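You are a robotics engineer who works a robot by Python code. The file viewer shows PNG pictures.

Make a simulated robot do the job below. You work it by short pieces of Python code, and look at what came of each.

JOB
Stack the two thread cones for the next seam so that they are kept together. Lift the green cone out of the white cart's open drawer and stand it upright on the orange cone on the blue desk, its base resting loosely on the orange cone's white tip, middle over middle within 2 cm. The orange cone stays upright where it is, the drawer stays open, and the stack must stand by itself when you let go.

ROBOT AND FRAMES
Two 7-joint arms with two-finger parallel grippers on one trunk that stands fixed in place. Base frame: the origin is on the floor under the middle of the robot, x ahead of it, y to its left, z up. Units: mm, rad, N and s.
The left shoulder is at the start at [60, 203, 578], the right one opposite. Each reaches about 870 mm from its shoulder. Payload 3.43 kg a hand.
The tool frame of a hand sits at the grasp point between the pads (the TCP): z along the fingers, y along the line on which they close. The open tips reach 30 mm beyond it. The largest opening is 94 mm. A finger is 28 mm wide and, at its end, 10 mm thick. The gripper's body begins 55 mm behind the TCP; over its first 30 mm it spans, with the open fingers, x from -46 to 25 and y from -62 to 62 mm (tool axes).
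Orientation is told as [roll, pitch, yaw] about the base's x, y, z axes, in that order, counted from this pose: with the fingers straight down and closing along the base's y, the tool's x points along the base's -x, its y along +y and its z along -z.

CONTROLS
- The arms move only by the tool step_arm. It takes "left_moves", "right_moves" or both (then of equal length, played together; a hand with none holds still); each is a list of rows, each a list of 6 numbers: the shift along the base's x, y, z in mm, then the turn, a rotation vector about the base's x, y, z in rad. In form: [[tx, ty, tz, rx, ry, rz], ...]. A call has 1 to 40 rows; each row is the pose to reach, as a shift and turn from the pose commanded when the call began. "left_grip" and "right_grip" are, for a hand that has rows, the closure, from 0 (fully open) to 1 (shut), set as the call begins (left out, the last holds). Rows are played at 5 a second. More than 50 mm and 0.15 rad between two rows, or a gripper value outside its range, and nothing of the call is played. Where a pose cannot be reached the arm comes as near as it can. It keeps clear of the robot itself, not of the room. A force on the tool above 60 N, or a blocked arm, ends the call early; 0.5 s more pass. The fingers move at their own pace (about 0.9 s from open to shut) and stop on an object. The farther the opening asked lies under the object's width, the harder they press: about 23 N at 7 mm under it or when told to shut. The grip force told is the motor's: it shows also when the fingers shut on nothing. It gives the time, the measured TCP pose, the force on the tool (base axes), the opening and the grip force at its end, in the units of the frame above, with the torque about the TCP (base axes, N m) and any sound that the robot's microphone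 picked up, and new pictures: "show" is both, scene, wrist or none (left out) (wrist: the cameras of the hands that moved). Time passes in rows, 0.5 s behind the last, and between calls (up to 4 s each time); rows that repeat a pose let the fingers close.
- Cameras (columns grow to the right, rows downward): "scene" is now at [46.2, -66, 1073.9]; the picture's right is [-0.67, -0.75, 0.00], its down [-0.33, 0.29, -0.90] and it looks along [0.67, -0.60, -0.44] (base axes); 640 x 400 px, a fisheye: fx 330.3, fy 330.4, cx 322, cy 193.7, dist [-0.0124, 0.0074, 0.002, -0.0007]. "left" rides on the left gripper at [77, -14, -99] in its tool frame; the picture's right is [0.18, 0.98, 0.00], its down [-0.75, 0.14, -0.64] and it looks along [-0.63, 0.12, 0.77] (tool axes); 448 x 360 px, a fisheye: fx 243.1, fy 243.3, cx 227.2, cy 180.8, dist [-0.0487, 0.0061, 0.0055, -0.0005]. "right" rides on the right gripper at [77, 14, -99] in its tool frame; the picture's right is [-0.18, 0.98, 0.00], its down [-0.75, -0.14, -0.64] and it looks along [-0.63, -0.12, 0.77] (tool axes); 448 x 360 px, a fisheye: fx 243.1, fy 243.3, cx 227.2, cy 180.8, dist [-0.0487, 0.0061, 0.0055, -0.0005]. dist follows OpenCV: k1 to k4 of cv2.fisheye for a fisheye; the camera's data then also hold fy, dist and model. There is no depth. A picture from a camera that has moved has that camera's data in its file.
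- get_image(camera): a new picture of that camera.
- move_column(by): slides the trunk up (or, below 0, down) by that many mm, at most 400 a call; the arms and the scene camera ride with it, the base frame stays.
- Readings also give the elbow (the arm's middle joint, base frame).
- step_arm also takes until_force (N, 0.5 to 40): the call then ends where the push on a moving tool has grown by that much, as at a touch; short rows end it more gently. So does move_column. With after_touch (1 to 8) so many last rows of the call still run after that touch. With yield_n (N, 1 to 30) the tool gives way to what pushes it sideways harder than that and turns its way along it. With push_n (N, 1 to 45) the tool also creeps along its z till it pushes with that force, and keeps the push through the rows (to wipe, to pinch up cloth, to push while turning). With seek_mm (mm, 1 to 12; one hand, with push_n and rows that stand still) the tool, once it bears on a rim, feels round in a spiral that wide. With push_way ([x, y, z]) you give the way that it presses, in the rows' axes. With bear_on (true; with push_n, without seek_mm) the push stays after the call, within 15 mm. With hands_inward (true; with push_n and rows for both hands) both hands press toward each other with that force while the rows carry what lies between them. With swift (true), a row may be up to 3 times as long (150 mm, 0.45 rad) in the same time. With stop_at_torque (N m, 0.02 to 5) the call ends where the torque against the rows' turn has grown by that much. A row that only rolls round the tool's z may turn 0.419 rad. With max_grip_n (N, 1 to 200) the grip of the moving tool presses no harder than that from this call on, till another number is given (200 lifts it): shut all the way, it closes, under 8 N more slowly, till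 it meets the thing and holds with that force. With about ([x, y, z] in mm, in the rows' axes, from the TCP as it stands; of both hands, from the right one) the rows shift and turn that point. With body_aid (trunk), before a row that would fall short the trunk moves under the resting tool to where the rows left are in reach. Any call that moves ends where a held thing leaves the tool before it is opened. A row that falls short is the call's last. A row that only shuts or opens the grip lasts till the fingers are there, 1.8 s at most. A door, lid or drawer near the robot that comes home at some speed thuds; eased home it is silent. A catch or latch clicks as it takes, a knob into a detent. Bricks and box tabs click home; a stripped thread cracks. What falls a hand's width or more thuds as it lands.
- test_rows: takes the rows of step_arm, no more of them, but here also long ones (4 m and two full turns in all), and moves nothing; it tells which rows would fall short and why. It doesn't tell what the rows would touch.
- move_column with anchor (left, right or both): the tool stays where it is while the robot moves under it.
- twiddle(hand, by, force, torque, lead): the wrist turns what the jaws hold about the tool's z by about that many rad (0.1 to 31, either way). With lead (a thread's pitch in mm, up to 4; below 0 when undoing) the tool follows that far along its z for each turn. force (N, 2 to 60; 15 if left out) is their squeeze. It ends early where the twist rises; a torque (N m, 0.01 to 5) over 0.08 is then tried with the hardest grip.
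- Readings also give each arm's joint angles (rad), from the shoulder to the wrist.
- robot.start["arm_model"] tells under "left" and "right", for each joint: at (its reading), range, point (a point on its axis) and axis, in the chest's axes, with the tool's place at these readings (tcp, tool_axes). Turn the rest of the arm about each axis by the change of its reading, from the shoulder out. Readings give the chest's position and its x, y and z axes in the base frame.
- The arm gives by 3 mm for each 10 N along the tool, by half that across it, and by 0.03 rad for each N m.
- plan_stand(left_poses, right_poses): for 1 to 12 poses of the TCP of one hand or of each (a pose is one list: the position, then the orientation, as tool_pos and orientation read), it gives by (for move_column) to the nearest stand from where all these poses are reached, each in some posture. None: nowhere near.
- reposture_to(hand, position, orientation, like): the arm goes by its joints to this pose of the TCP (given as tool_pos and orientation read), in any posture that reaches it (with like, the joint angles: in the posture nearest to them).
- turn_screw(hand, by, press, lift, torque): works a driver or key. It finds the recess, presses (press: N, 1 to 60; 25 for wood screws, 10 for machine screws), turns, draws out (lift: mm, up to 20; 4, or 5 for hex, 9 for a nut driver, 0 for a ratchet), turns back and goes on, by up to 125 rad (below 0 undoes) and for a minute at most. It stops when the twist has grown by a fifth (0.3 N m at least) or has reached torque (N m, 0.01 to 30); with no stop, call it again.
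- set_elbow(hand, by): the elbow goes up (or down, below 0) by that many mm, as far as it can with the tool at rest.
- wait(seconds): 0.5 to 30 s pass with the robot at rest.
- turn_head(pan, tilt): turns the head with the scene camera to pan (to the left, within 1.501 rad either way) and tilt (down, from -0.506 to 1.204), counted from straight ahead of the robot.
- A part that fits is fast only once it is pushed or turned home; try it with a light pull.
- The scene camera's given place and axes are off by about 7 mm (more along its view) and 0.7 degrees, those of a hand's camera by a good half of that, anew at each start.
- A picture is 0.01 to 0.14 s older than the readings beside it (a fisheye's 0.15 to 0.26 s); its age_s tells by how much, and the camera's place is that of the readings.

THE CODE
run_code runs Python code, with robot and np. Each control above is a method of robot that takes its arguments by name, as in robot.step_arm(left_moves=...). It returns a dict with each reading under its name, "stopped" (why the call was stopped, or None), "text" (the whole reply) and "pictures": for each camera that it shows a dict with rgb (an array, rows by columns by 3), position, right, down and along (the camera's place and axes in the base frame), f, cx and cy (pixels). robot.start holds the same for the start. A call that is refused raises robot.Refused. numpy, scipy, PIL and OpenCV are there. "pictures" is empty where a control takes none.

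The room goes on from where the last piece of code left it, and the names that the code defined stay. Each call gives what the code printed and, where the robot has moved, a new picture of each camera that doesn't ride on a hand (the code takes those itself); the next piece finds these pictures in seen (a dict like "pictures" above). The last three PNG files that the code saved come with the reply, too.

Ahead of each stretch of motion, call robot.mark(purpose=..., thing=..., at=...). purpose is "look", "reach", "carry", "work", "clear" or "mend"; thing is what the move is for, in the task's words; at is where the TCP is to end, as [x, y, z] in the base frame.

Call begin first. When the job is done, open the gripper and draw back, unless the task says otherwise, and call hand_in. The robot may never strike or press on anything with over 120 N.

Request:
begin()

```text
The code runs in /workdir/runs/start0.
clock: 0.0
left_tool_pos: [424.1, 203.4, 862.3]
left_orientation: [-0.001, 0.001, 0.001]
left_wrist_force: [1.3, -0.4, 0.4]
left_ft_torque: [-0.01, -0.04, -0.01]
left_grip_width: 93.9
left_gripper_force: 0.1
left_joint angles: [-0.361, 0.209, 0.093, 1.065, -0.368, 2.0, 0.321]
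left_elbow: [158.2, 276.2, 902.5]
right_tool_pos: [424.7, -201.9, 859.6]
right_orientation: [0.0, 0.0, -0.001]
right_wrist_force: [-0.2, 0.1, -0.6]
right_ft_torque: [-0.02, -0.01, 0.02]
right_grip_width: 94.0
right_gripper_force: 0.1
right_joint angles: [-0.374, 0.206, 0.073, 1.073, -0.363, 1.993, 0.319]
right_elbow: [160.1, -278.3, 898.4]
trunk travel left (down, up): [-133.0, 117.0]
chest position: [2.1, -0.7, 581.9]
chest axes: [[1.0, 0.0, -0.002], [0.0, 1.0, 0.0], [0.002, 0.0, 1.0]]
head pan, tilt: [-0.728, 0.454]
at 0 s; pictures: scene
```

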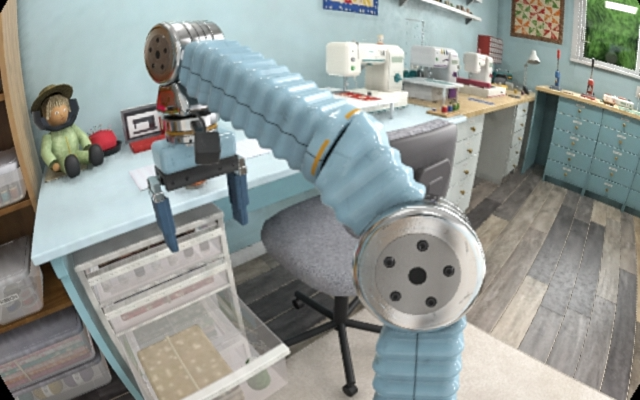

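```python
from PIL import Image
import json
print({k:(v if k not in('pictures','text') else None) for k,v in robot.start.items()})
def save(p,name,scale=2):
    im=Image.fromarray(np.asarray(p['rgb']).astype(np.uint8))
    im=im.resize((im.width*scale,im.height*scale),Image.LANCZOS); im.save(name)
P={}
for c in ['scene','left','right']:
    r=robot.get_image(camera=c)
    p=r['pictures'][c]; P[c]=p
    print(c,{k:v for k,v in p.items() if k!='rgb'})
    save(p,c+'0.png')
```

```text
{'stopped': None, 'text': None, 'clock': 0.0, 'left_tool_pos': [424.1, 203.4, 862.3], 'left_orientation': [-0.001, 0.001, 0.001], 'left_wrist_force': [1.3, -0.4, 0.4], 'left_ft_torque': [-0.01, -0.04, -0.01], 'left_grip_width': 93.9, 'left_gripper_force': 0.1, 'left_joint angles': [-0.361, 0.209, 0.093, 1.065, -0.368, 2.0, 0.321], 'left_elbow': [158.2, 276.2, 902.5], 'right_tool_pos': [424.7, -201.9, 859.6], 'right_orientation': [0.0, 0.0, -0.001], 'right_wrist_force': [-0.2, 0.1, -0.6], 'right_ft_torque': [-0.02, -0.01, 0.02], 'right_grip_width': 94.0, 'right_gripper_force': 0.1, 'right_joint angles': [-0.374, 0.206, 0.073, 1.073, -0.363, 1.993, 0.319], 'right_elbow': [160.1, -278.3, 898.4], 'trunk travel left (down, up)': [-133.0, 117.0], 'chest position': [2.1, -0.7, 581.9], 'chest axes': [[1.0, 0.0, -0.002], [0.0, 1.0, 0.0], [0.002, 0.0, 1.0]], 'head pan, tilt': [-0.728, 0.454], 'pictures': None, 'arm_model': {'left': {'at': [-0.36146, 0.20961, 0.0925, 1.06483, -0.36757, 1.99945, 0.32114], 'range': [[-2.25147, 2.25147], [-1.46608, 2.05949], [-2.56563, 2.56563], [0.03491, 2.56563], [-2.86234, 2.86234], [-2.00713, 2.00713], [-3.00197, 3.00197]], 'point': [[59.2, 147.3, -155.9], [58.9, 202.8, -3.8], [78.7, 230.2, 93.4], [157.1, 276.8, 318.7], [235.1, 264.7, 392.0], [420.7, 202.8, 482.1], [420.9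, 202.8, 412.1]], 'axis': [[-0.0019, 0.3429, 0.9394], [0.3542, 0.8787, -0.3201], [-0.1928, -0.2663, -0.9444], [0.4373, 0.8383, -0.3256], [-0.8618, 0.2871, -0.4182], [0.3157, 0.9489, 0.0009], [-0.0029, 0.0001, 1.0]], 'slides': [False, False, False, False, False, False, False], 'tcp': [421.3, 202.8, 277.1], 'tool_axes': [[-1.0, 0.0, -0.0029], [0.0, 1.0, -0.0001], [0.0029, -0.0001, -1.0]]}, 'right': {'at': [-0.3742, 0.2063, 0.0733, 1.0732, -0.36268, 1.99299, 0.31887], 'range': [[-2.25147, 2.25147], [-1.46608, 2.05949], [-2.56563, 2.56563], [0.03491, 2.56563], [-2.86234, 2.86234], [-2.00713, 2.00713], [-3.00197, 3.00197]], 'point': [[59.2, -147.3, -155.9], [58.9, -202.8, -3.8], [78.3, -230.1, 93.5], [155.9, -276.7, 319.1], [234.3, -264.4, 392.0], [420.6, -202.9, 480.8], [420.8, -202.8, 410.8]], 'axis': [[0.0019, 0.3429, -0.9394], [-0.3662, 0.8744, 0.3184], [0.1888, -0.2652, 0.9455], [-0.432, 0.8422, 0.3225], [0.8651, 0.2858, 0.4123], [-0.3134, 0.9496, -0.0007], [0.0028, 0.0002, -1.0]], 'slides': [False, False, False, False, False, False, False], 'tcp': [421.2, -202.8, 275.8], 'tool_axes': [[-1.0, 0.0001, -0.0028], [0.0001, 1.0, 0.0002], [0.0028, 0.0002, -1.0]]}}}
scene {'position': array([  46.2,  -66. , 1073.9]), 'right': array([-0.6651, -0.7468,  0.0013]), 'down': array([-0.3297,  0.292 , -0.8978]), 'along': array([ 0.6701, -0.5975, -0.4404]), 'f': 330.3, 'cx': 322.0, 'cy': 193.7, 'fy': 330.4, 'dist': array([-0.0124,  0.0074,  0.002 , -0.0007]), 'model': 'fisheye', 'age_s': 0.198}
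left {'position': array([348. , 188.8, 960.7]), 'right': array([-1.831e-01,  9.831e-01,  4.000e-04]), 'down': array([0.7545, 0.1403, 0.6411]), 'along': array([ 0.6302,  0.1176, -0.7675]), 'f': 243.1, 'cx': 227.2, 'cy': 180.8, 'fy': 243.3, 'dist': array([-0.0487,  0.0061,  0.0055, -0.0005]), 'model': 'fisheye', 'age_s': 0.253}
right {'position': array([ 347.1, -188.3,  957.8]), 'right': array([ 1.854e-01,  9.827e-01, -1.000e-04]), 'down': array([ 0.7538, -0.1421,  0.6416]), 'along': array([ 0.6304, -0.1189, -0.7671]), 'f': 243.1, 'cx': 227.2, 'cy': 180.8, 'fy': 243.3, 'dist': array([-0.0487,  0.0061,  0.0055, -0.0005]), 'model': 'fisheye', 'age_s': 0.211}
at 0 s; pictures: scene0.png, left0.png, right0.png
```

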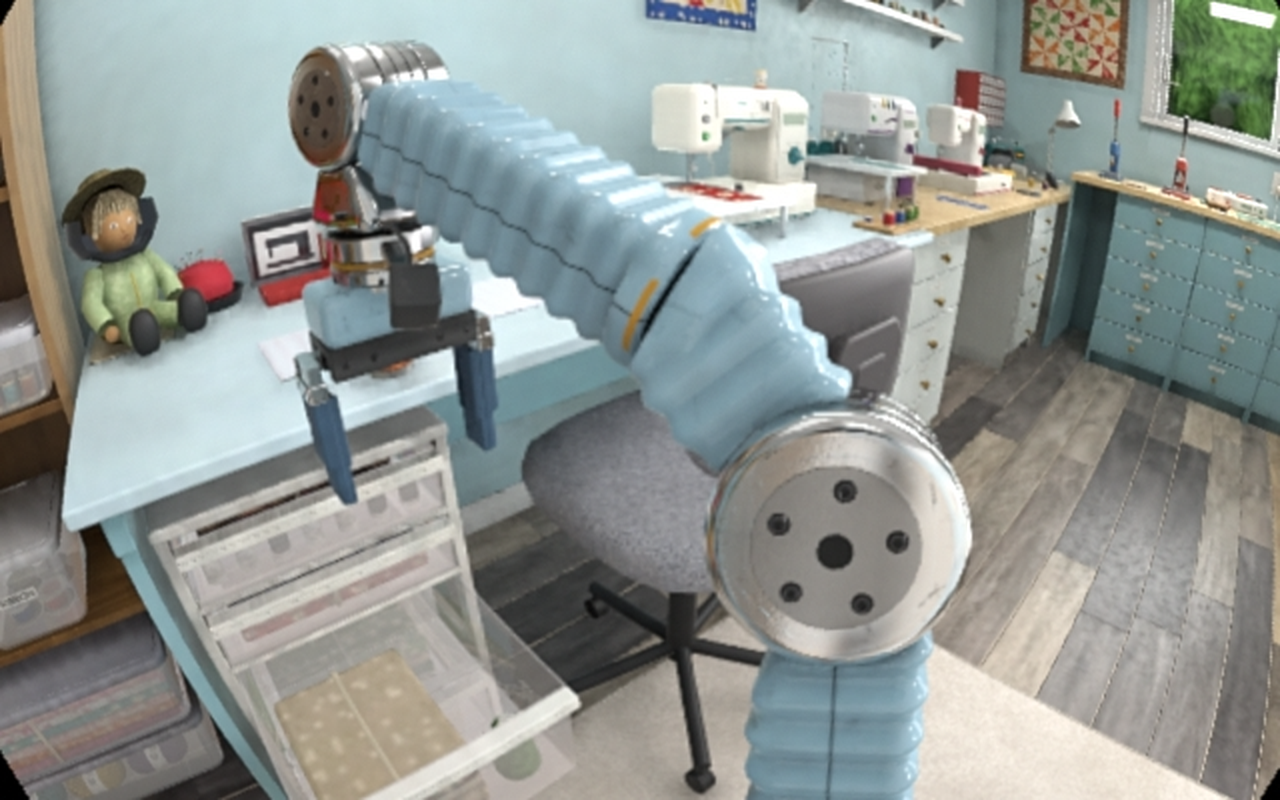

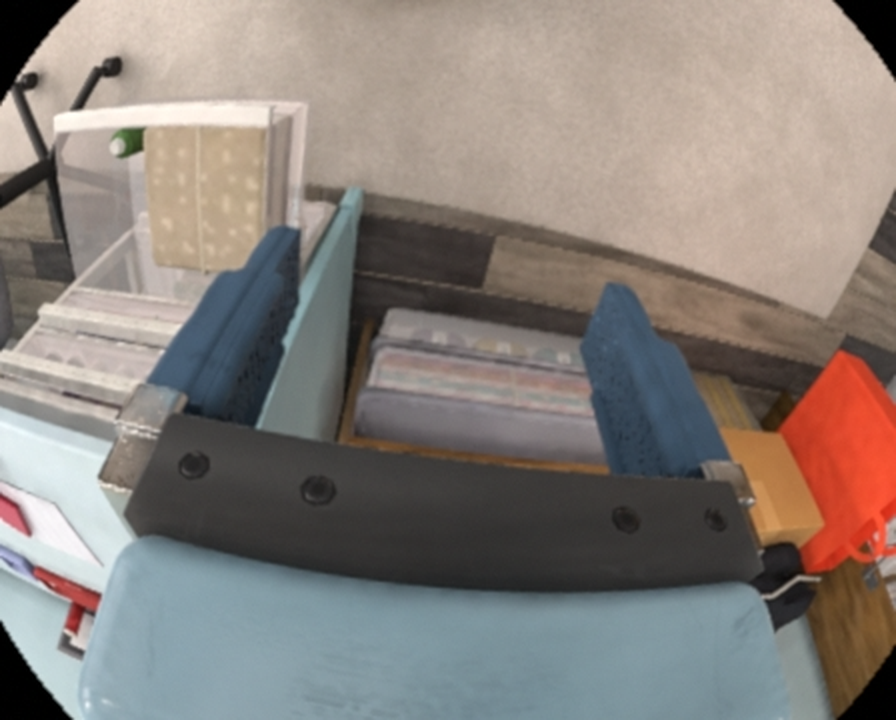

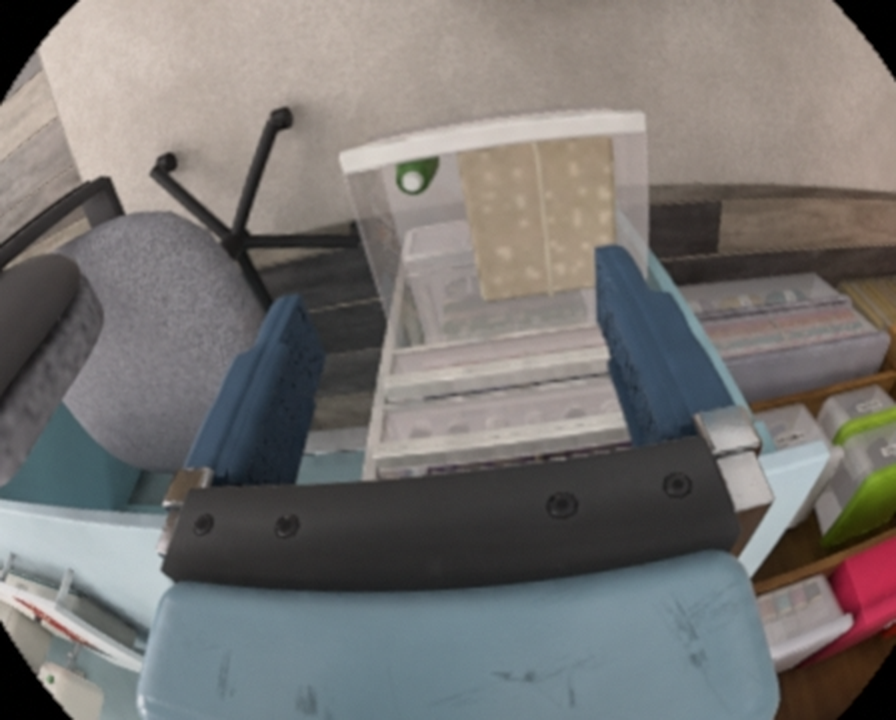

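```python
import cv2
from scipy.spatial.transform import Rotation as Rot
def ray(p,u,v):
    K=np.array([[p['f'],0,p['cx']],[0,p['fy'],p['cy']],[0,0,1.]])
    xd=(u-p['cx'])/p['f']; yd=(v-p['cy'])/p['fy']; td=np.hypot(xd,yd)
    k=p['dist']; t=td
    for i in range(30):
        t=t-(t*(1+k[0]*t**2+k[1]*t**4+k[2]*t**6+k[3]*t**8)-td)/(1+3*k[0]*t**2+5*k[1]*t**4+7*k[2]*t**6+9*k[3]*t**8)
    s=np.sin(t)/max(td,1e-9)
    d=p['right']*xd*s+p['down']*yd*s+p['along']*np.cos(t)
    return np.array(p['position'],float),d/np.linalg.norm(d)
def proj(p,X):
    d=np.array(X,float)-p['position']; x,y,z=d@p['right'],d@p['down'],d@p['along']
    r=np.hypot(x,y); t=np.arctan2(r,z); k=p['dist']
    td=t*(1+k[0]*t**2+k[1]*t**4+k[2]*t**6+k[3]*t**8)
    return np.array([p['cx']+p['f']*td*x/r,p['cy']+p['fy']*td*y/r])
def tri(rays):
    A=np.zeros((3,3));b=np.zeros(3)
    for o,d in rays:
        M=np.eye(3)-np.outer(d,d);A+=M;b+=M@o
    X=np.linalg.solve(A,b)
    return X.round(1),[round(float(np.linalg.norm(np.cross(X-o,d))),1) for o,d in rays]
def onz(r,z):
    o,d=r; return (o+d*(z-o[2])/d[2]).round(1)
def crop(p,box,name,s=6):
    im=Image.fromarray(np.asarray(p['rgb']).astype(np.uint8)).crop(box)
    im.resize((im.width*s,im.height*s),Image.BICUBIC).save(name)
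def h(u): return u/2-0.25
print('tip',tri([ray(P['left'],h(118),h(147)),ray(P['right'],h(412),h(181))]))
print('drawer front right',tri([ray(P['left'],h(56),h(117)),ray(P['right'],h(341),h(153)),ray(P['scene'],h(579),h(700))]))
print('drawer front left',tri([ray(P['left'],h(306),h(103)),ray(P['right'],h(645),h(113))]))
crop(P['left'],(10,35,170,175),'a.png');crop(P['right'],(160,40,340,180),'b.png');crop(P['scene'],(110,270,310,400),'c.png')
```

```text
tip (array([ 528.3, -278.1,  364.6]), [2.3, 2.3])
drawer front right (array([ 452.3, -331.2,  441. ]), [3.3, 5.3, 7.7])
drawer front left (array([467.4,  26. , 376.4]), [7.4, 7.4])
at 0 s; pictures: a.png, b.png, c.png
```

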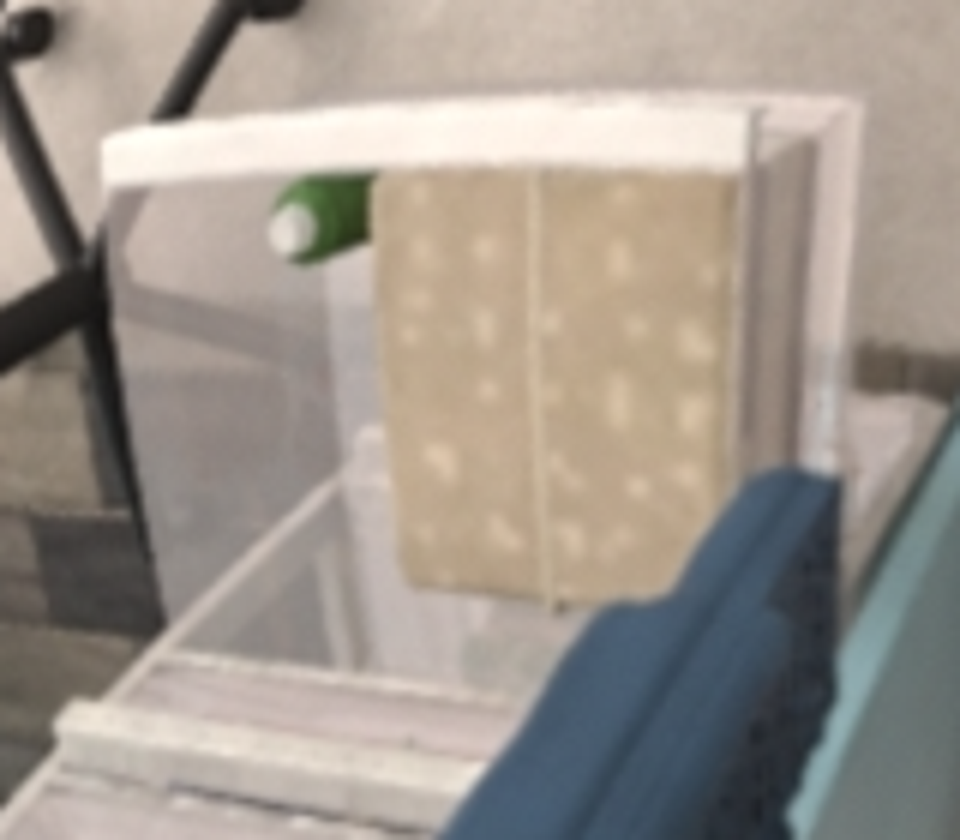

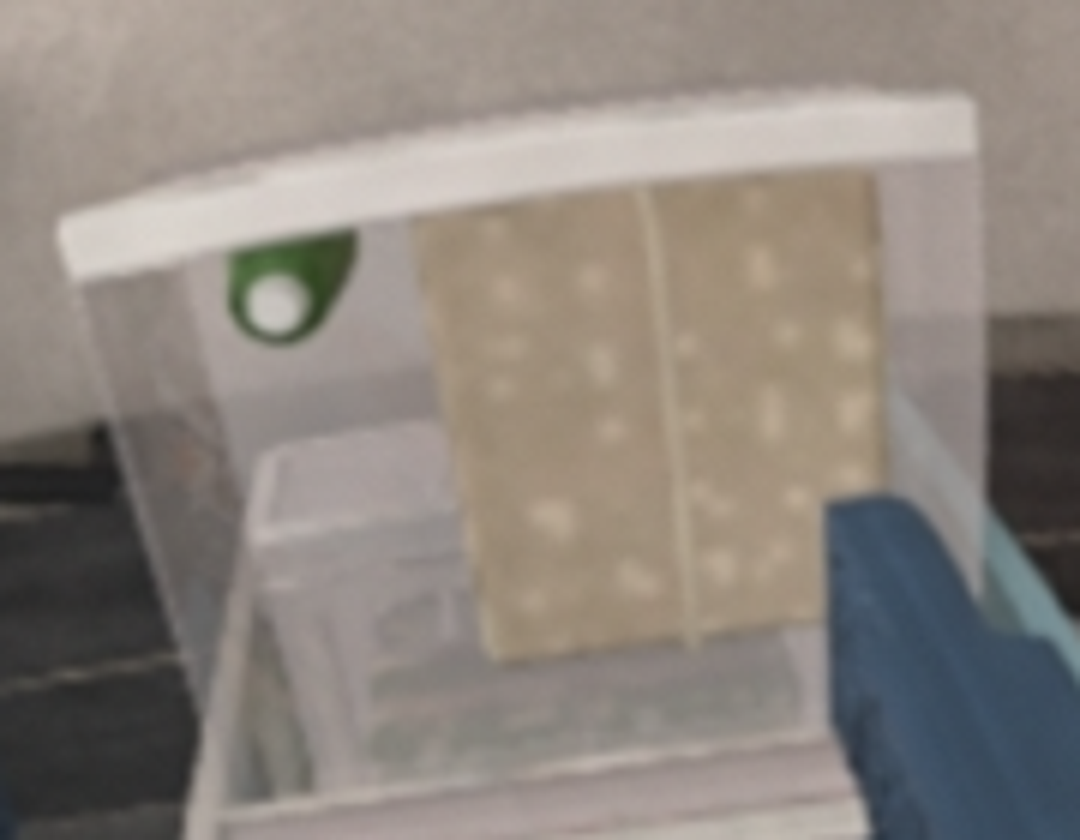

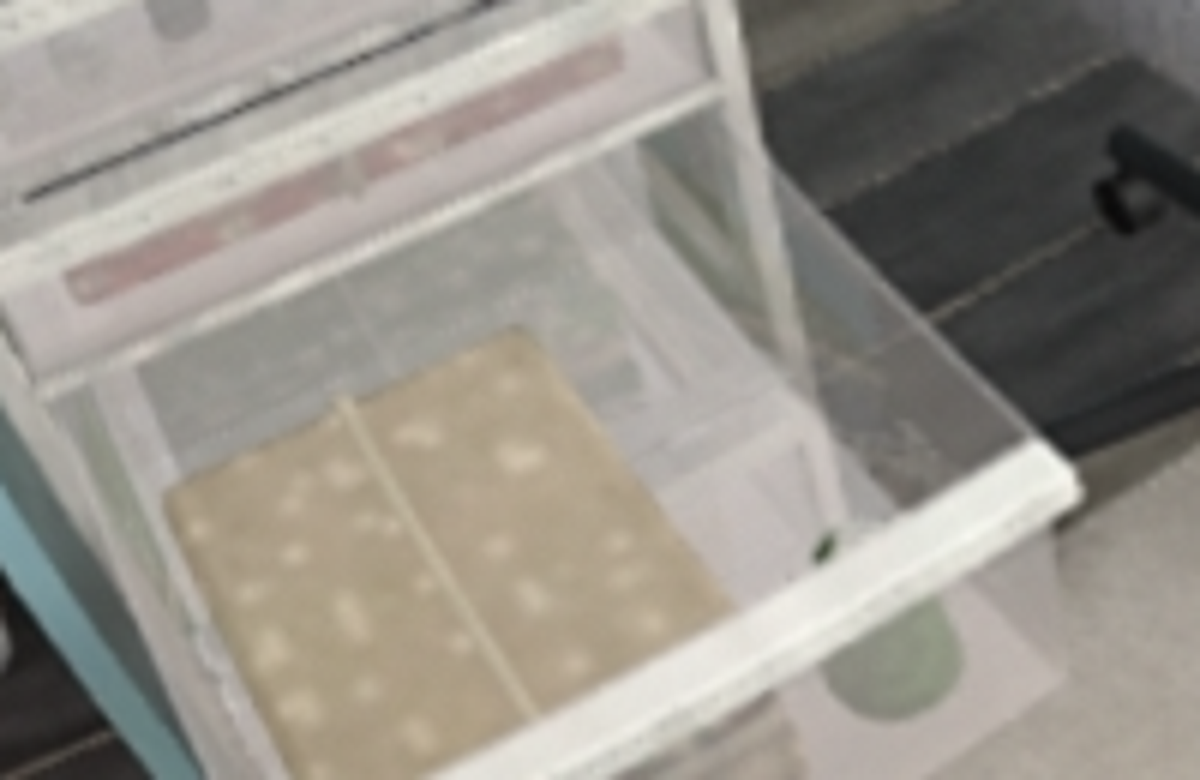

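```python
def C(p,box,u,v,s=6): return ray(p,box[0]+u/s-0.5,box[1]+v/s-0.5)
L=lambda u,v:C(P['left'],(10,35),u,v); R=lambda u,v:C(P['right'],(160,40),u,v); S=lambda u,v:C(P['scene'],(110,270),u,v)
print('tip',tri([L(288,235),R(275,307)]),tri([L(288,235),R(275,307),S(850,535)]))
print('handle outer right',tri([L(104,140),R(58,222)]),tri([L(104,140),R(58,222),S(1074,468)]))
print('handle inner right',tri([L(108,190),R(76,283)]),tri([L(108,190),R(76,283),S(1035,437)]))
print('handle outer left',tri([L(752,110),R(974,98)]))
print('handle inner left',tri([L(748,175),R(977,157)]))
print('fabric back right',tri([L(408,587),R(493,661)]),tri([L(408,587),R(493,661),S(522,322)]))
print('fabric string back',tri([L(551,609),R(693,646)]),tri([L(551,609),R(693,646),S(342,396)]))
print('fabric spot',tri([L(440,460),R(553,517)]),tri([L(440,460),R(553,517),S(518,455)]))
for z in [220,240,260,280]:
    print(z,'cone base',onz(S(893,665),z),'floor corner',onz(S(1063,678),z))
# desk
SS=lambda u,v:ray(P['scene'],h(u),h(v))
RR=lambda u,v:ray(P['right'],h(u),h(v))
print('desk corner',tri([SS(63,516),RR(829,445)]))
for z in (720,740,760): print(z,onz(SS(392,372),z),onz(SS(63,516),z),onz(SS(560,342),z))
crop(P['scene'],(120,100,280,220),'a.png')
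```

```text
tip (array([ 527.4, -278.5,  370.7]), [2.1, 2.1]) (array([ 523.9, -267.2,  380.6]), [3.1, 10.0, 12.0])
handle outer right (array([ 452.4, -337.2,  443.9]), [2.6, 2.6]) (array([ 451.1, -330.3,  448.5]), [2.7, 6.1, 6.7])
handle inner right (array([ 477.2, -337. ,  444.2]), [2.8, 2.8]) (array([ 475.5, -329.9,  447.6]), [3.0, 6.9, 8.2])
handle outer left (array([456.8,   1.9, 439.3]), [3.2, 3.2])
handle inner left (array([481.9,   1.9, 438.6]), [2.0, 2.0])
fabric back right (array([ 717.6, -216.7,  379.2]), [0.1, 0.1]) (array([ 709.9, -205.1,  390.6]), [3.0, 11.0, 13.7])
fabric string back (array([ 718.5, -122.7,  387.5]), [1.4, 1.4]) (array([ 711.8, -112.6,  395.8]), [4.8, 11.4, 15.6])
fabric spot (array([ 638.7, -178.8,  390.4]), [2.0, 2.0]) (array([ 633.4, -168.3,  398.2]), [4.5, 11.1, 14.8])
220 cone base [ 551.3 -270.4  220. ] floor corner [ 494.5 -331.   220. ]
240 cone base [ 539.5 -265.6  240. ] floor corner [ 484.  -324.8  240. ]
260 cone base [ 527.7 -260.8  260. ] floor corner [ 473.5 -318.6  260. ]
280 cone base [ 515.8 -256.   280. ] floor corner [ 463.  -312.4  280. ]
desk corner (array([714.7, 128.7, 737.5]), [8.8, 8.8])
720 [ 847.1 -323.4  720. ] [770.1 145.8 720. ] [ 775.9 -554.8  720. ]
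740 [ 801.9 -308.8  740. ] [729.2 133.8 740. ] [ 734.7 -527.1  740. ]
760 [ 756.6 -294.3  760. ] [688.3 121.8 760. ] [ 693.4 -499.5  760. ]
at 0 s; pictures: a.png
```

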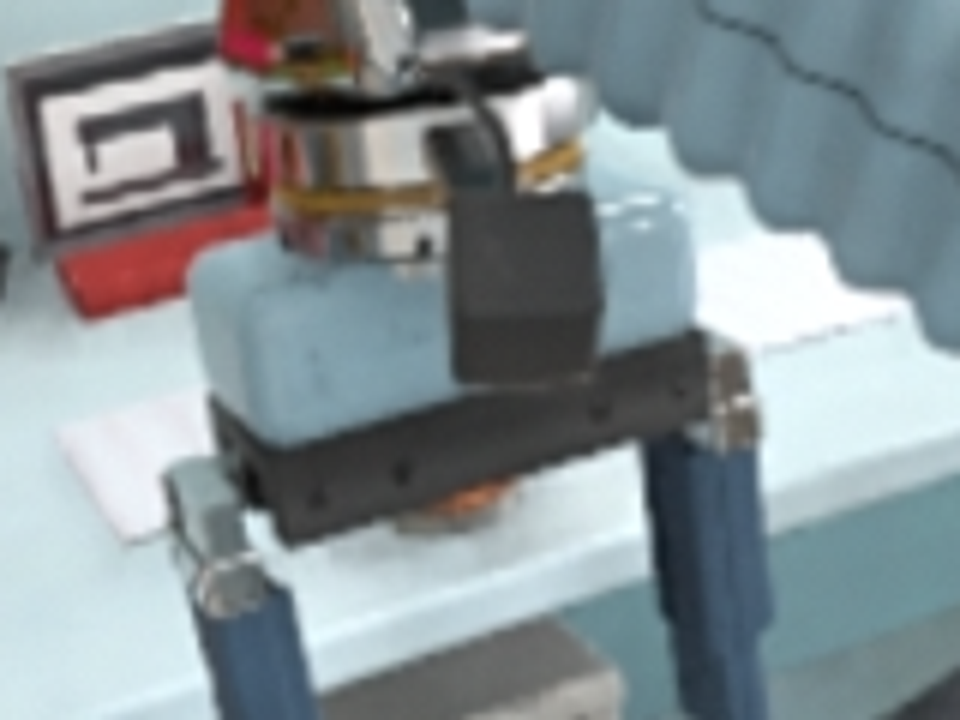

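```python
R0=np.diag([-1.,1,-1])
def ori2R(o): return Rot.from_euler('xyz',o).as_matrix()@R0
def R2ori(Rm): return Rot.from_matrix(Rm@R0.T).as_euler('xyz')
for tilt in (0,30,45,60,70,80,88):
    for z in (945,905):
        o=[0,-np.radians(tilt),-0.13]
        try:
            r=robot.plan_stand(right_poses=[[822,-315,z]+o]); print(tilt,z,r['text'][:160].replace('\n',' '))
        except robot.Refused as e: print(tilt,z,'ref',e)
from PIL import ImageDraw
def boxedges(lo,hi):
    import itertools
    c=np.array(list(itertools.product(*zip(lo,hi))),float)
    return [(c[i],c[j]) for i in range(8) for j in range(i) if (c[i]!=c[j]).sum()==1]
def overlay(p,box,segs,name,s=6):
    im=Image.fromarray(np.asarray(p['rgb']).astype(np.uint8)).crop(box)
    im=im.resize((im.width*s,im.height*s),Image.BICUBIC); d=ImageDraw.Draw(im)
    for sg in segs:
        a,b=np.array(sg[0],float),np.array(sg[1],float); col=sg[2] if len(sg)>2 else 'red'
        n=max(2,int(np.linalg.norm(b-a)/8))
        pts=[tuple((proj(p,a+(b-a)*t)+0.5-np.array(box[:2]))*s) for t in np.linspace(0,1,n)]
        d.line(pts,fill=col,width=1)
    im.save(name)
T=np.array(robot.start['right_tool_pos']);Rm=ori2R(robot.start['right_orientation'])
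segs=[]
for lo,hi,col in [((-46,-62,-85),(25,62,-55),'red'),((-14,47,-55),(14,57,30),'yellow'),((-14,-57,-55),(14,-47,30),'yellow'),((65,0,-125),(100,30,-90),'lime')]:
    segs+=[(T+Rm@a,T+Rm@b,col) for a,b in boxedges(lo,hi)]
overlay(P['scene'],(120,70,280,270),segs,'a.png',5)
overlay(P['right'],(0,0,448,360),segs[:36],'b.png',2)
```

```text
0 945 by: None
0 905 by: None
30 945 by: None
30 905 by: None
45 945 by: None
45 905 by: None
60 945 by: None
60 905 by: None
70 945 by: None
70 905 by: None
80 945 by: None
80 905 by: 100.0
88 945 by: 100.0
88 905 by: 100.0
at 0 s; pictures: scene, a.png, b.png
```

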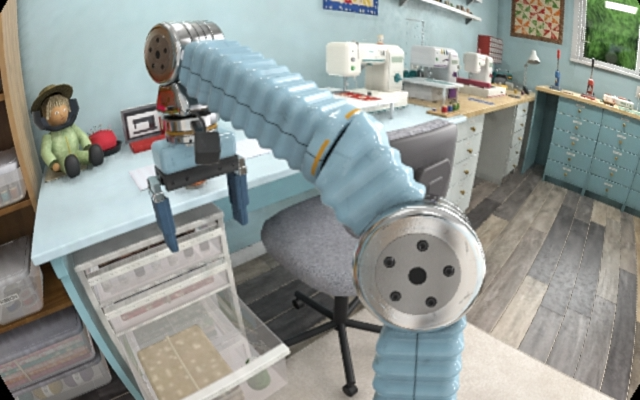

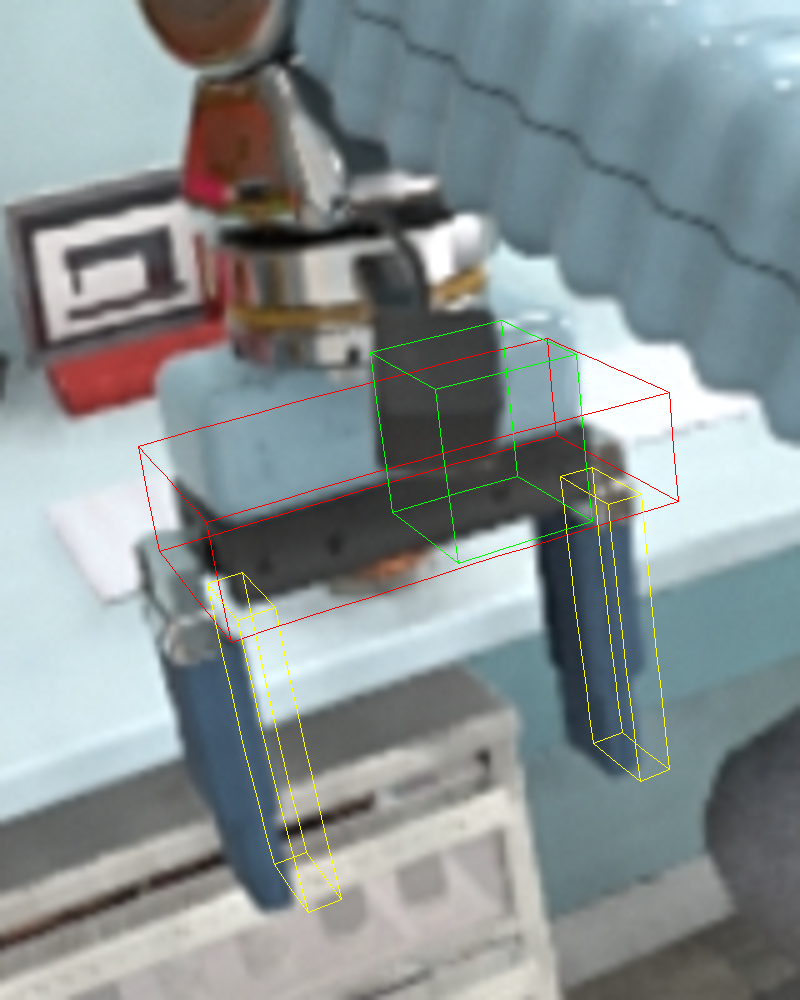

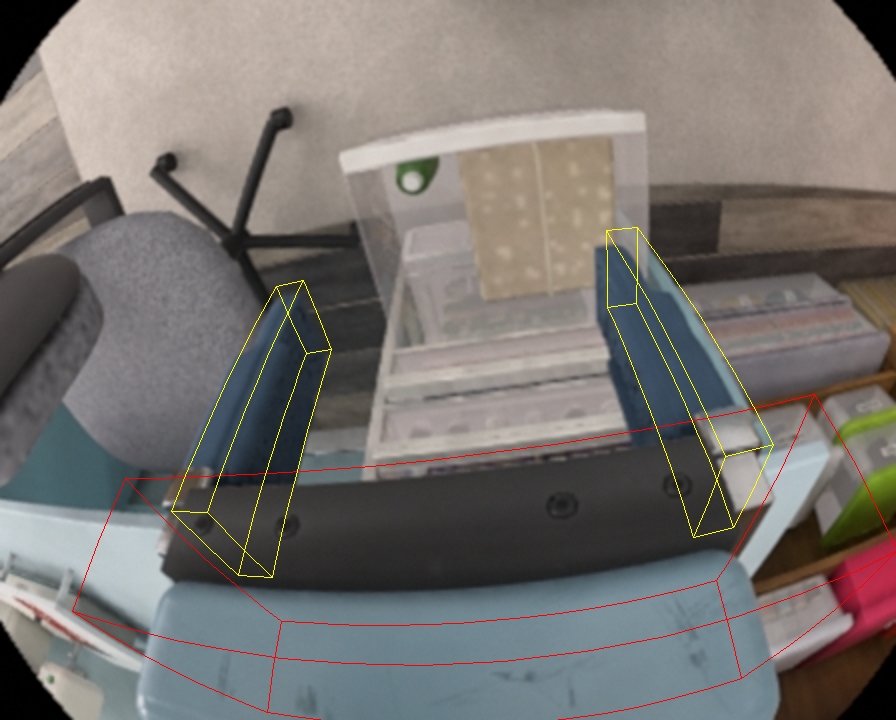

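```python
from scipy.optimize import least_squares
AM=robot.start['arm_model']
def fk(hand,q,chest=np.array([2.1,-0.7,581.9])):
    m=AM[hand]; Rr=np.eye(3); t=np.zeros(3); pts=[]
    for i in range(7):
        p=np.array(m['point'][i]);a=np.array(m['axis'][i]);a=a/np.linalg.norm(a)
        pts.append(Rr@p+t+chest)
        Ri=Rot.from_rotvec(a*(q[i]-m['at'][i])).as_matrix()
        t=t+Rr@(p-Ri@p); Rr=Rr@Ri
    return Rr@np.array(m['tcp'])+t+chest, Rr@np.array(m['tool_axes']).T, np.array(pts)
def ik(hand,T,Rm,q0,chest=np.array([2.1,-0.7,581.9])):
    rg=np.array(AM[hand]['range'])
    def f(q):
        p,Rq,_=fk(hand,q,chest)
        return np.r_[p-T,200*Rot.from_matrix(Rq@Rm.T).as_rotvec(),2*(q-q0)]
    s=least_squares(f,np.clip(q0,rg[:,0]+.011,rg[:,1]-.011),bounds=(rg[:,0]+.01,rg[:,1]-.01))
    return s.x,np.linalg.norm(s.fun[:6])
def boxpts(lo,hi,st=7):
    g=[np.linspace(l,h_,max(2,int((h_-l)/st)+1)) for l,h_ in zip(lo,hi)]
    return np.stack(np.meshgrid(*g),-1).reshape(-1,3)
def grip_pts(hand,op):
    w=op/2; s=-1 if hand=='left' else 1
    B=[((-14,w,0),(14,w+11,30)),((-14,-w-11,0),(14,-w,30)),((-14,w,-70),(14,w+16,0)),((-14,-w-16,-70),(14,-w,0)),
       ((-46,-54,-105),(25,54,-55)),((62,s*14-16,-128),(100,s*14+16,-88)),((25,-15,-140),(80,15,-110))]
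    pts=[boxpts(*b) for b in B]
    for z in np.arange(-105,-241,-15):
        a=np.linspace(0,2*np.pi,24); pts.append(np.c_[46*np.cos(a),46*np.sin(a),np.full(24,z)])
    return np.vstack(pts)
def dbox(X,lo,hi):
    d=np.maximum(np.array(lo)-X,X-np.array(hi))
    return np.linalg.norm(np.maximum(d,0),axis=1)+np.minimum(d.max(1),0)
OBS={'front':((451,-340,250),(478,5,446)),'side':((451,-340,250),(800,-335,446)),'fabric':((485,-216,250),(720,-30,390)),'cart':((745,-350,440),(1100,20,680)),'desk':((715,-1500,700),(1300,140,745))}
def clear(hand,T,Rm,op):
    X=T+grip_pts(hand,op)@Rm.T
    return {k:round(float(dbox(X,*b).min()),1) for k,b in OBS.items()}
tip=np.array([527,-277,374.])
res=[]
SH=np.array([61,202,578.])
for yaw in range(-180,1,15):
  for tilt in (10,15,20,25,30):
    for az in (45,60,75,90,105):
        a=np.radians(az)
        Rm=Rot.from_rotvec(np.radians(tilt)*np.array([-np.sin(a),np.cos(a),0])).as_matrix()@ori2R([0,0,np.radians(yaw)])
        G=tip-np.array([0,0,35.]); T=G-18*Rm[:,2]
        c=clear('left',T,Rm,66); w=np.linalg.norm(T-205*Rm[:,2]-SH)
        res.append((min(c.values()),yaw,tilt,az,round(w),round(np.degrees(np.arcsin(Rm[2,1])),1),c))
res.sort(key=lambda r:-r[0])
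for r in [r for r in res if r[4]<650 and abs(r[5])<8][:20]: print(r)
```

```text
(1.9, -90, 25, 75, 626, np.float64(-6.3), {'front': 1.9, 'side': 39.3, 'fabric': 4.0, 'cart': 144.1, 'desk': 171.2})
(1.3, -90, 20, 75, 633, np.float64(-5.1), {'front': 1.3, 'side': 37.9, 'fabric': 14.8, 'cart': 149.4, 'desk': 169.1})
(-0.2, -90, 15, 75, 641, np.float64(-3.8), {'front': -0.2, 'side': 31.3, 'fabric': 21.3, 'cart': 154.9, 'desk': 168.8})
(-4.7, -75, 15, 75, 641, np.float64(-7.4), {'front': -4.7, 'side': 20.0, 'fabric': 9.3, 'cart': 145.6, 'desk': 168.9})
(-5.0, -90, 10, 90, 641, np.float64(-0.0), {'front': -5.0, 'side': 25.4, 'fabric': 28.9, 'cart': 164.0, 'desk': 177.5})
(-5.0, -90, 15, 90, 629, np.float64(-0.0), {'front': -5.0, 'side': 32.5, 'fabric': 22.2, 'cart': 164.0, 'desk': 180.3})
(-5.0, -90, 20, 90, 617, np.float64(-0.0), {'front': -5.0, 'side': 39.7, 'fabric': 14.4, 'cart': 164.0, 'desk': 183.7})
(-5.0, -90, 25, 90, 605, np.float64(-0.0), {'front': -5.0, 'side': 40.2, 'fabric': 2.8, 'cart': 164.0, 'desk': 188.4})
(-6.0, -105, 25, 75, 626, np.float64(-0.0), {'front': -6.0, 'side': 29.5, 'fabric': 2.8, 'cart': 144.1, 'desk': 171.3})
(-7.8, -105, 30, 60, 649, np.float64(-7.4), {'front': 1.5, 'side': 28.1, 'fabric': -7.8, 'cart': 109.0, 'desk': 159.5})
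(-7.8, -90, 30, 75, 620, np.float64(-7.4), {'front': 2.3, 'side': 38.5, 'fabric': -7.8, 'cart': 139.0, 'desk': 174.3})
(-7.9, -105, 20, 75, 633, np.float64(0.0), {'front': -7.9, 'side': 26.4, 'fabric': 9.0, 'cart': 148.9, 'desk': 169.1})
(-9.2, -120, 30, 60, 649, np.float64(-0.0), {'front': 0.6, 'side': 20.3, 'fabric': -9.2, 'cart': 109.0, 'desk': 159.5})
(-9.2, -105, 30, 75, 620, np.float64(0.0), {'front': -4.0, 'side': 29.1, 'fabric': -9.2, 'cart': 139.0, 'desk': 174.3})
(-9.2, -90, 30, 90, 595, np.float64(-0.0), {'front': -5.0, 'side': 39.9, 'fabric': -9.2, 'cart': 164.0, 'desk': 194.4})
(-9.5, -90, 10, 105, 635, np.float64(2.6), {'front': -9.5, 'side': 24.7, 'fabric': 28.5, 'cart': 168.2, 'desk': 185.8})
(-9.6, -75, 10, 90, 641, np.float64(-2.6), {'front': -9.6, 'side': 13.2, 'fabric': 17.9, 'cart': 153.9, 'desk': 177.5})
(-9.6, -75, 15, 90, 629, np.float64(-3.8), {'front': -9.6, 'side': 20.5, 'fabric': 11.0, 'cart': 153.9, 'desk': 180.3})
(-9.6, -75, 20, 90, 617, np.float64(-5.1), {'front': -9.6, 'side': 28.1, 'fabric': 4.6, 'cart': 153.9, 'desk': 183.8})
(-9.6, -75, 25, 90, 605, np.float64(-6.3), {'front': -9.6, 'side': 30.4, 'fabric': -1.0, 'cart': 153.9, 'desk': 188.4})
at 0 s; pictures: none, as the robot has not moved
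```

```python
def grip_pts(hand,op):
    w=op/2; s=-1 if hand=='left' else 1
    B=[((-14,w,0),(14,w+11,30)),((-14,-w-11,0),(14,-w,30)),((-14,w,-70),(14,w+15,0)),((-14,-w-15,-70),(14,-w,0)),
       ((-46,-52,-105),(25,52,-68)),((-25,-52,-70),(18,52,-55)),((62,s*14-16,-128),(100,s*14+16,-88)),((25,-15,-140),(80,15,-110))]
    pts=[boxpts(*b,st=10) for b in B]
    for z in np.arange(-105,-241,-15):
        a=np.linspace(0,2*np.pi,16); pts.append(np.c_[42*np.cos(a),42*np.sin(a),np.full(16,z)])
    return np.vstack(pts)
GP={hd:grip_pts(hd,60) for hd in('left','right')}
def mkR(yaw,pitch,roll): # pitch about closing axis (wrist toward tool +x when >0), roll tilts the closing axis
    return ori2R([0,0,np.radians(yaw)])@Rot.from_euler('x',roll,degrees=True).as_matrix()@Rot.from_euler('y',-pitch,degrees=True).as_matrix()
out={}
for hd,SH in (('left',np.array([61,202,578.])),('right',np.array([61,-203,578.]))):
  res=[]
  for yaw in range(-180,180,10):
    for pitch in range(-35,36,5):
      for roll in (-12,-9,-6,-3,0,3,6,9,12):
        Rm=mkR(yaw,pitch,roll)
        G=tip-np.array([0,0,33.]); T=G-18*Rm[:,2]
        X=T+GP[hd]@Rm.T
        c=[round(float(dbox(X,*OBS[k]).min()),1) for k in('front','side','fabric')]
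        res.append((min(c),yaw,pitch,roll,round(np.linalg.norm(T-205*Rm[:,2]-SH)),c))
  res.sort(key=lambda r:-r[0]); out[hd]=res
  for mr in (0,6,12):
    print(hd,mr)
    for r in [r for r in res if r[4]<656 and abs(r[3])<=mr][:5]: print('  ',r)
```

```text
left 0
   (4.9, 60, -20, 0, 652, [4.9, 22.6, 10.0])
   (4.6, 60, -25, 0, 650, [4.6, 22.1, 6.3])
   (4.4, 70, -25, 0, 634, [4.4, 27.3, 6.6])
   (3.5, 0, 10, 0, 642, [3.5, 6.0, 16.0])
   (3.0, 60, -15, 0, 655, [3.0, 17.3, 14.2])
left 6
   (5.2, -100, 20, 6, 646, [5.2, 33.7, 15.8])
   (5.2, 50, -20, 3, 655, [6.8, 18.2, 5.2])
   (5.2, 80, -20, -6, 646, [5.2, 21.3, 10.3])
   (4.9, 60, -20, 0, 652, [4.9, 22.6, 10.0])
   (4.6, 60, -25, 0, 650, [4.6, 22.1, 6.3])
left 12
   (6.1, -90, 15, 9, 654, [6.1, 35.8, 23.6])
   (6.1, 90, -15, -9, 654, [6.1, 13.8, 13.2])
   (6.0, -90, 20, 9, 642, [6.0, 40.7, 15.3])
   (6.0, 90, -20, -9, 642, [6.0, 21.9, 7.1])
   (5.6, -90, 20, 12, 650, [5.6, 40.7, 13.6])
right 0
   (8.9, 40, -15, 0, 512, [9.9, 15.9, 8.9])
   (8.5, 20, -15, 0, 524, [15.8, 8.5, 9.6])
   (8.5, 30, -15, 0, 518, [14.1, 12.0, 8.5])
   (8.2, 40, -10, 0, 498, [8.2, 11.9, 12.3])
   (8.1, 30, -10, 0, 503, [10.2, 8.1, 11.0])
right 6
   (10.6, -180, 5, -6, 488, [10.7, 13.7, 10.6])
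   (10.6, -180, 10, -6, 508, [18.6, 13.5, 10.6])
   (10.6, -180, 15, -6, 527, [26.8, 13.2, 10.6])
   (9.8, -180, 5, -3, 490, [10.7, 9.8, 13.5])
   (9.7, -180, 10, -3, 509, [18.6, 9.7, 13.5])
right 12
   (10.6, -180, 5, -6, 488, [10.7, 13.7, 10.6])
   (10.6, -180, 10, -6, 508, [18.6, 13.5, 10.6])
   (10.6, -180, 15, -6, 527, [26.8, 13.2, 10.6])
   (9.8, -180, 5, -3, 490, [10.7, 9.8, 13.5])
   (9.7, -180, 10, -3, 509, [18.6, 9.7, 13.5])
at 0 s; pictures: none, as the robot has not moved
```

```python
LL=lambda u,v:ray(P['left'],h(u),h(v))
print('caster',tri([SS(700,778),RR(281,119),LL(111,67)]))
print('hub',tri([SS(681,645),RR(235,243)]))
for z in (750,800,850,900): print(z,'back near end',onz(RR(72,262),z),onz(RR(100,310),z),'scene',onz(SS(775,275),z),onz(SS(905,245),z))
for z in (450,480): print(z,'seat',onz(RR(265,330),z),onz(RR(160,212),z),onz(SS(525,450),z))
from scipy.spatial.transform import Slerp
def level(az,down=0): return Rot.from_euler('z',az,degrees=True).as_matrix()@Rot.from_euler('y',-90+down,degrees=True).as_matrix()@R0
def rows_from(T0,Ra,poses): return [list(np.r_[T-T0,Rot.from_matrix(Rm@Ra.T).as_rotvec()]) for T,Rm in poses]
def ease(n): 
    t=np.arange(1,n+1)/n; return t*t*(3-2*t)
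def bez(pts,s):
    pts=[np.array(p,float) for p in pts]
    while len(pts)>1: pts=[a+(b-a)*s for a,b in zip(pts,pts[1:])]
    return pts[0]
def path(pts,Ra,Rb,n,r0=0,r1=1):
    sl=Slerp([0,1],Rot.from_matrix([Ra,Rb]))
    return [(bez(pts,s),sl(np.clip((s-r0)/(r1-r0),0,1)).as_matrix()) for s in ease(n)]
cmd={hd:(np.array(robot.start[hd+'_tool_pos']),ori2R(robot.start[hd+'_orientation'])) for hd in('left','right')}
SH=np.array([61,202,578.])
for yaw in (-90,-100):
 for pitch in (12,16,20):
  for roll in (3,6,8):
    Rm=mkR(yaw,pitch,roll); T=tip-np.array([0,0,21.])-20*Rm[:,2]
    X=T+GP['left']@Rm.T
    print(yaw,pitch,roll,T.round(),[round(float(dbox(X,*OBS[k]).min()),1) for k in('front','side','fabric')],round(np.linalg.norm(T-205*Rm[:,2]-SH)),robot.plan_stand(left_poses=[list(T)+list(R2ori(Rm))])['text'])
```

```text
caster (array([ 430.5, -543.3,   38. ]), [9.4, 7.1, 4.1])
hub (array([ 653.1, -711.9,   85.4]), [8.2, 8.2])
750 back near end [ 395.1 -437.6  750. ] [ 433.1 -435.6  750. ] scene [ 725.1 -981.2  750. ] [  697.8 -1443.9   750. ]
800 back near end [ 383.6 -377.6  800. ] [ 412.4 -376.1  800. ] scene [ 620.3 -839.9  800. ] [  597.3 -1231.2   800. ]
850 back near end [ 372.  -317.7  850. ] [ 391.7 -316.6  850. ] scene [ 515.5 -698.6  850. ] [  496.7 -1018.5   850. ]
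900 back near end [ 360.5 -257.7  900. ] [ 371.  -257.1  900. ] scene [ 410.7 -557.4  900. ] [ 396.1 -805.8  900. ]
450 seat [ 660.  -511.9  450. ] [ 451.4 -588.7  450. ] [ 948.1 -578.9  450. ]
480 seat [ 641.5 -492.8  480. ] [ 445.2 -565.   480. ] [ 904.7 -554.2  480. ]
-90 12 3 [ 528. -273.  373.] [0.7, 31.3, 37.5] 644 by: None
-90 12 6 [ 529. -273.  372.] [4.6, 31.3, 37.1] 653 by: None
-90 12 8 [ 530. -273.  372.] [6.6, 31.3, 36.8] 658 by: None
-90 16 3 [ 528. -271.  372.] [0.6, 38.1, 34.1] 634 by: None
-90 16 6 [ 529. -271.  372.] [4.3, 38.0, 33.2] 642 by: None
-90 16 8 [ 530. -271.  372.] [6.5, 38.0, 32.0] 648 by: None
-90 20 3 [ 528. -270.  372.] [0.4, 41.4, 29.9] 624 by: 0.0
-90 20 6 [ 529. -270.  372.] [4.0, 41.4, 28.3] 633 by: None
-90 20 8 [ 530. -270.  372.] [6.4, 41.4, 26.8] 638 by: None
-100 12 3 [ 529. -273.  373.] [0.4, 21.8, 31.9] 652 by: None
-100 12 6 [ 530. -273.  372.] [4.6, 21.0, 32.4] 662 by: None
-100 12 8 [ 530. -273.  372.] [5.3, 20.5, 32.9] 668 by: None
-100 16 3 [ 529. -272.  372.] [1.3, 28.5, 28.4] 644 by: None
-100 16 6 [ 530. -272.  372.] [5.4, 27.6, 29.6] 654 by: None
-100 16 8 [ 531. -272.  372.] [5.4, 27.0, 30.2] 660 by: None
-100 20 3 [ 529. -270.  372.] [2.3, 34.6, 24.9] 636 by: None
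-100 20 6 [ 530. -271.  372.] [5.5, 34.3, 26.1] 646 by: None
-100 20 8 [ 531. -271.  372.] [5.5, 33.8, 26.9] 652 by: None
at 0 s; pictures: scene
```

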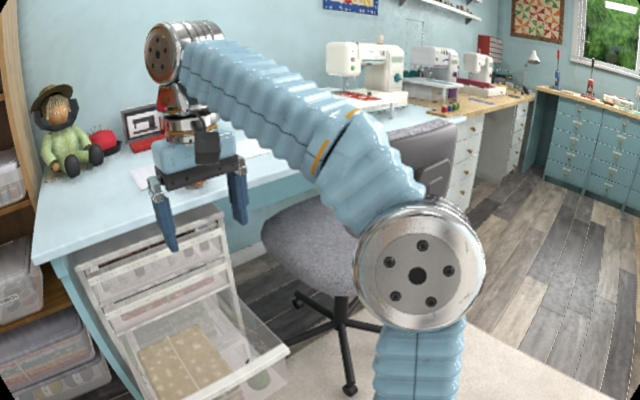

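```python
for yaw,pitch,roll in [(-90,20,3),(-90,20,8),(-90,25,8),(-90,28,10),(-85,25,10)]:
    Rm=mkR(yaw,pitch,roll); T=tip-np.array([0,0,21.])-20*Rm[:,2]
    X=T+GP['left']@Rm.T
    T0,Ra=cmd['left']
    ps=path([T0,T0+[60,-200,-150],T+[0,30,220],T],Ra,Rm,30,0,0.7)
    r=robot.test_rows(left_moves=rows_from(T0,Ra,ps))
    q=np.array(robot.start['left_joint angles'])
    for p_ in ps: q,e=ik('left',*p_,q)
    print(yaw,pitch,roll,T.round(),[round(float(dbox(X,*OBS[k]).min()),1) for k in('front','side','fabric')],round(np.linalg.norm(T-205*Rm[:,2]-SH)),q.round(2),round(e,1));print('   ',r['text'][:600])
```

```text
-90 20 3 [ 528. -270.  372.] [0.4, 41.4, 29.9] 624 [-0.56  1.39  0.25  0.92 -0.27  0.9  -0.77] 0.0
    every row is in reach
-90 20 8 [ 530. -270.  372.] [6.4, 41.4, 26.8] 638 [-0.55  1.45  0.25  0.78 -0.2   1.04 -0.81] 0.0
    every row is in reach
-90 25 8 [ 530. -269.  371.] [5.9, 41.1, 17.8] 626 [-0.5   1.41  0.27  0.9  -0.16  0.91 -0.86] 0.0
    every row is in reach
-90 28 10 [ 530. -268.  370.] [5.9, 40.9, 10.3] 625 [-0.47  1.41  0.29  0.91 -0.11  0.9  -0.9 ] 0.0
    every row is in reach
-85 25 10 [ 529. -268.  371.] [4.2, 37.6, 15.5] 624 [-0.5   1.39  0.26  0.92 -0.14  0.89 -0.78] 0.0
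    every row is in reach
at 0 s; pictures: scene
```

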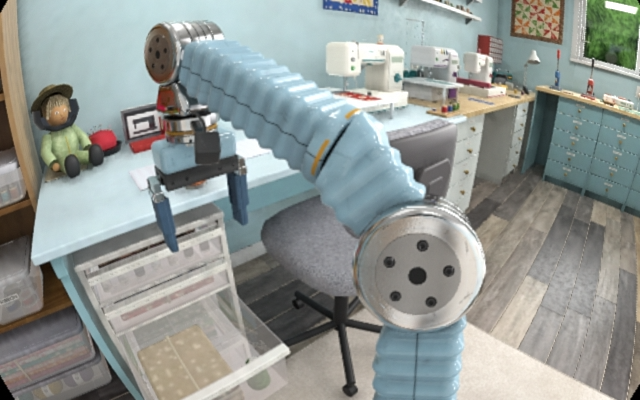

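```python
for depth in (21,26):
  res=[]
  for yaw in range(-130,71,10):
    for pitch in range(-25,31,5):
      for roll in (-9,-6,-3,0,3,6,9):
        Rm=mkR(yaw,pitch,roll); T=tip-np.array([0,0,depth])-20*Rm[:,2]
        X=T+GP['left']@Rm.T
        c=[round(float(dbox(X,*OBS[k]).min()),1) for k in('front','side','fabric')]
        res.append((min(c),yaw,pitch,roll,round(np.linalg.norm(T-205*Rm[:,2]-SH)),c))
  res.sort(key=lambda r:-r[0])
  for mr in (0,3,6,9):
    print(depth,mr)
    for r in [r for r in res if r[4]<652 and abs(r[3])<=mr][:4]: print('  ',r)
```

```text
21 0
   (5.0, -120, 25, 0, 649, [5.0, 22.9, 9.5])
   (5.0, 60, -25, 0, 649, [5.0, 22.9, 9.5])
   (4.9, -120, 30, 0, 647, [4.9, 22.7, 6.3])
   (4.7, 70, -25, 0, 633, [4.7, 28.1, 14.0])
21 3
   (8.9, 0, 5, 3, 646, [8.9, 9.9, 14.0])
   (5.6, 10, 5, 3, 648, [6.3, 5.6, 12.9])
   (5.2, 60, -25, 3, 639, [5.2, 22.8, 8.2])
   (5.1, -10, 5, 3, 646, [8.7, 5.1, 11.7])
21 6
   (10.4, 10, 0, 6, 649, [13.6, 11.7, 10.4])
   (8.9, 0, 5, 3, 646, [8.9, 9.9, 14.0])
   (8.4, -10, 5, 6, 639, [8.4, 10.5, 9.9])
   (8.4, 0, 5, 6, 638, [8.4, 13.9, 12.0])
21 9
   (10.4, 10, 0, 6, 649, [13.6, 11.7, 10.4])
   (10.2, 0, 0, 9, 644, [13.4, 15.9, 10.2])
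   (8.9, 0, 5, 3, 646, [8.9, 9.9, 14.0])
   (8.6, -10, 0, 9, 648, [13.4, 13.2, 8.6])
26 0
   (5.0, 60, -25, 0, 649, [5.0, 22.9, 8.5])
   (4.7, 70, -25, 0, 633, [4.7, 28.1, 11.8])
   (3.8, 0, 10, 0, 642, [3.8, 6.0, 16.0])
   (2.4, 70, -20, 0, 639, [2.4, 28.4, 16.9])
26 3
   (5.2, 60, -25, 3, 639, [5.2, 22.8, 5.9])
   (5.0, 60, -25, 0, 649, [5.0, 22.9, 8.5])
   (4.7, 70, -25, 0, 633, [4.7, 28.1, 11.8])
   (4.6, -110, 25, 3, 643, [4.6, 28.2, 13.4])
26 6
   (9.2, 10, 0, 6, 649, [9.2, 11.7, 9.8])
   (5.6, -100, 25, 6, 637, [5.6, 34.3, 13.1])
   (5.5, -100, 20, 6, 646, [5.5, 34.3, 24.6])
   (5.5, 50, -20, 6, 643, [6.3, 18.8, 5.5])
26 9
   (9.2, 10, 0, 6, 649, [9.2, 11.7, 9.8])
   (8.4, 0, 0, 9, 644, [8.4, 15.9, 8.7])
   (7.1, -10, 0, 9, 648, [8.4, 13.0, 7.1])
   (7.1, 10, 0, 9, 640, [8.4, 14.1, 7.1])
at 0 s; pictures: none, as the robot has not moved
```

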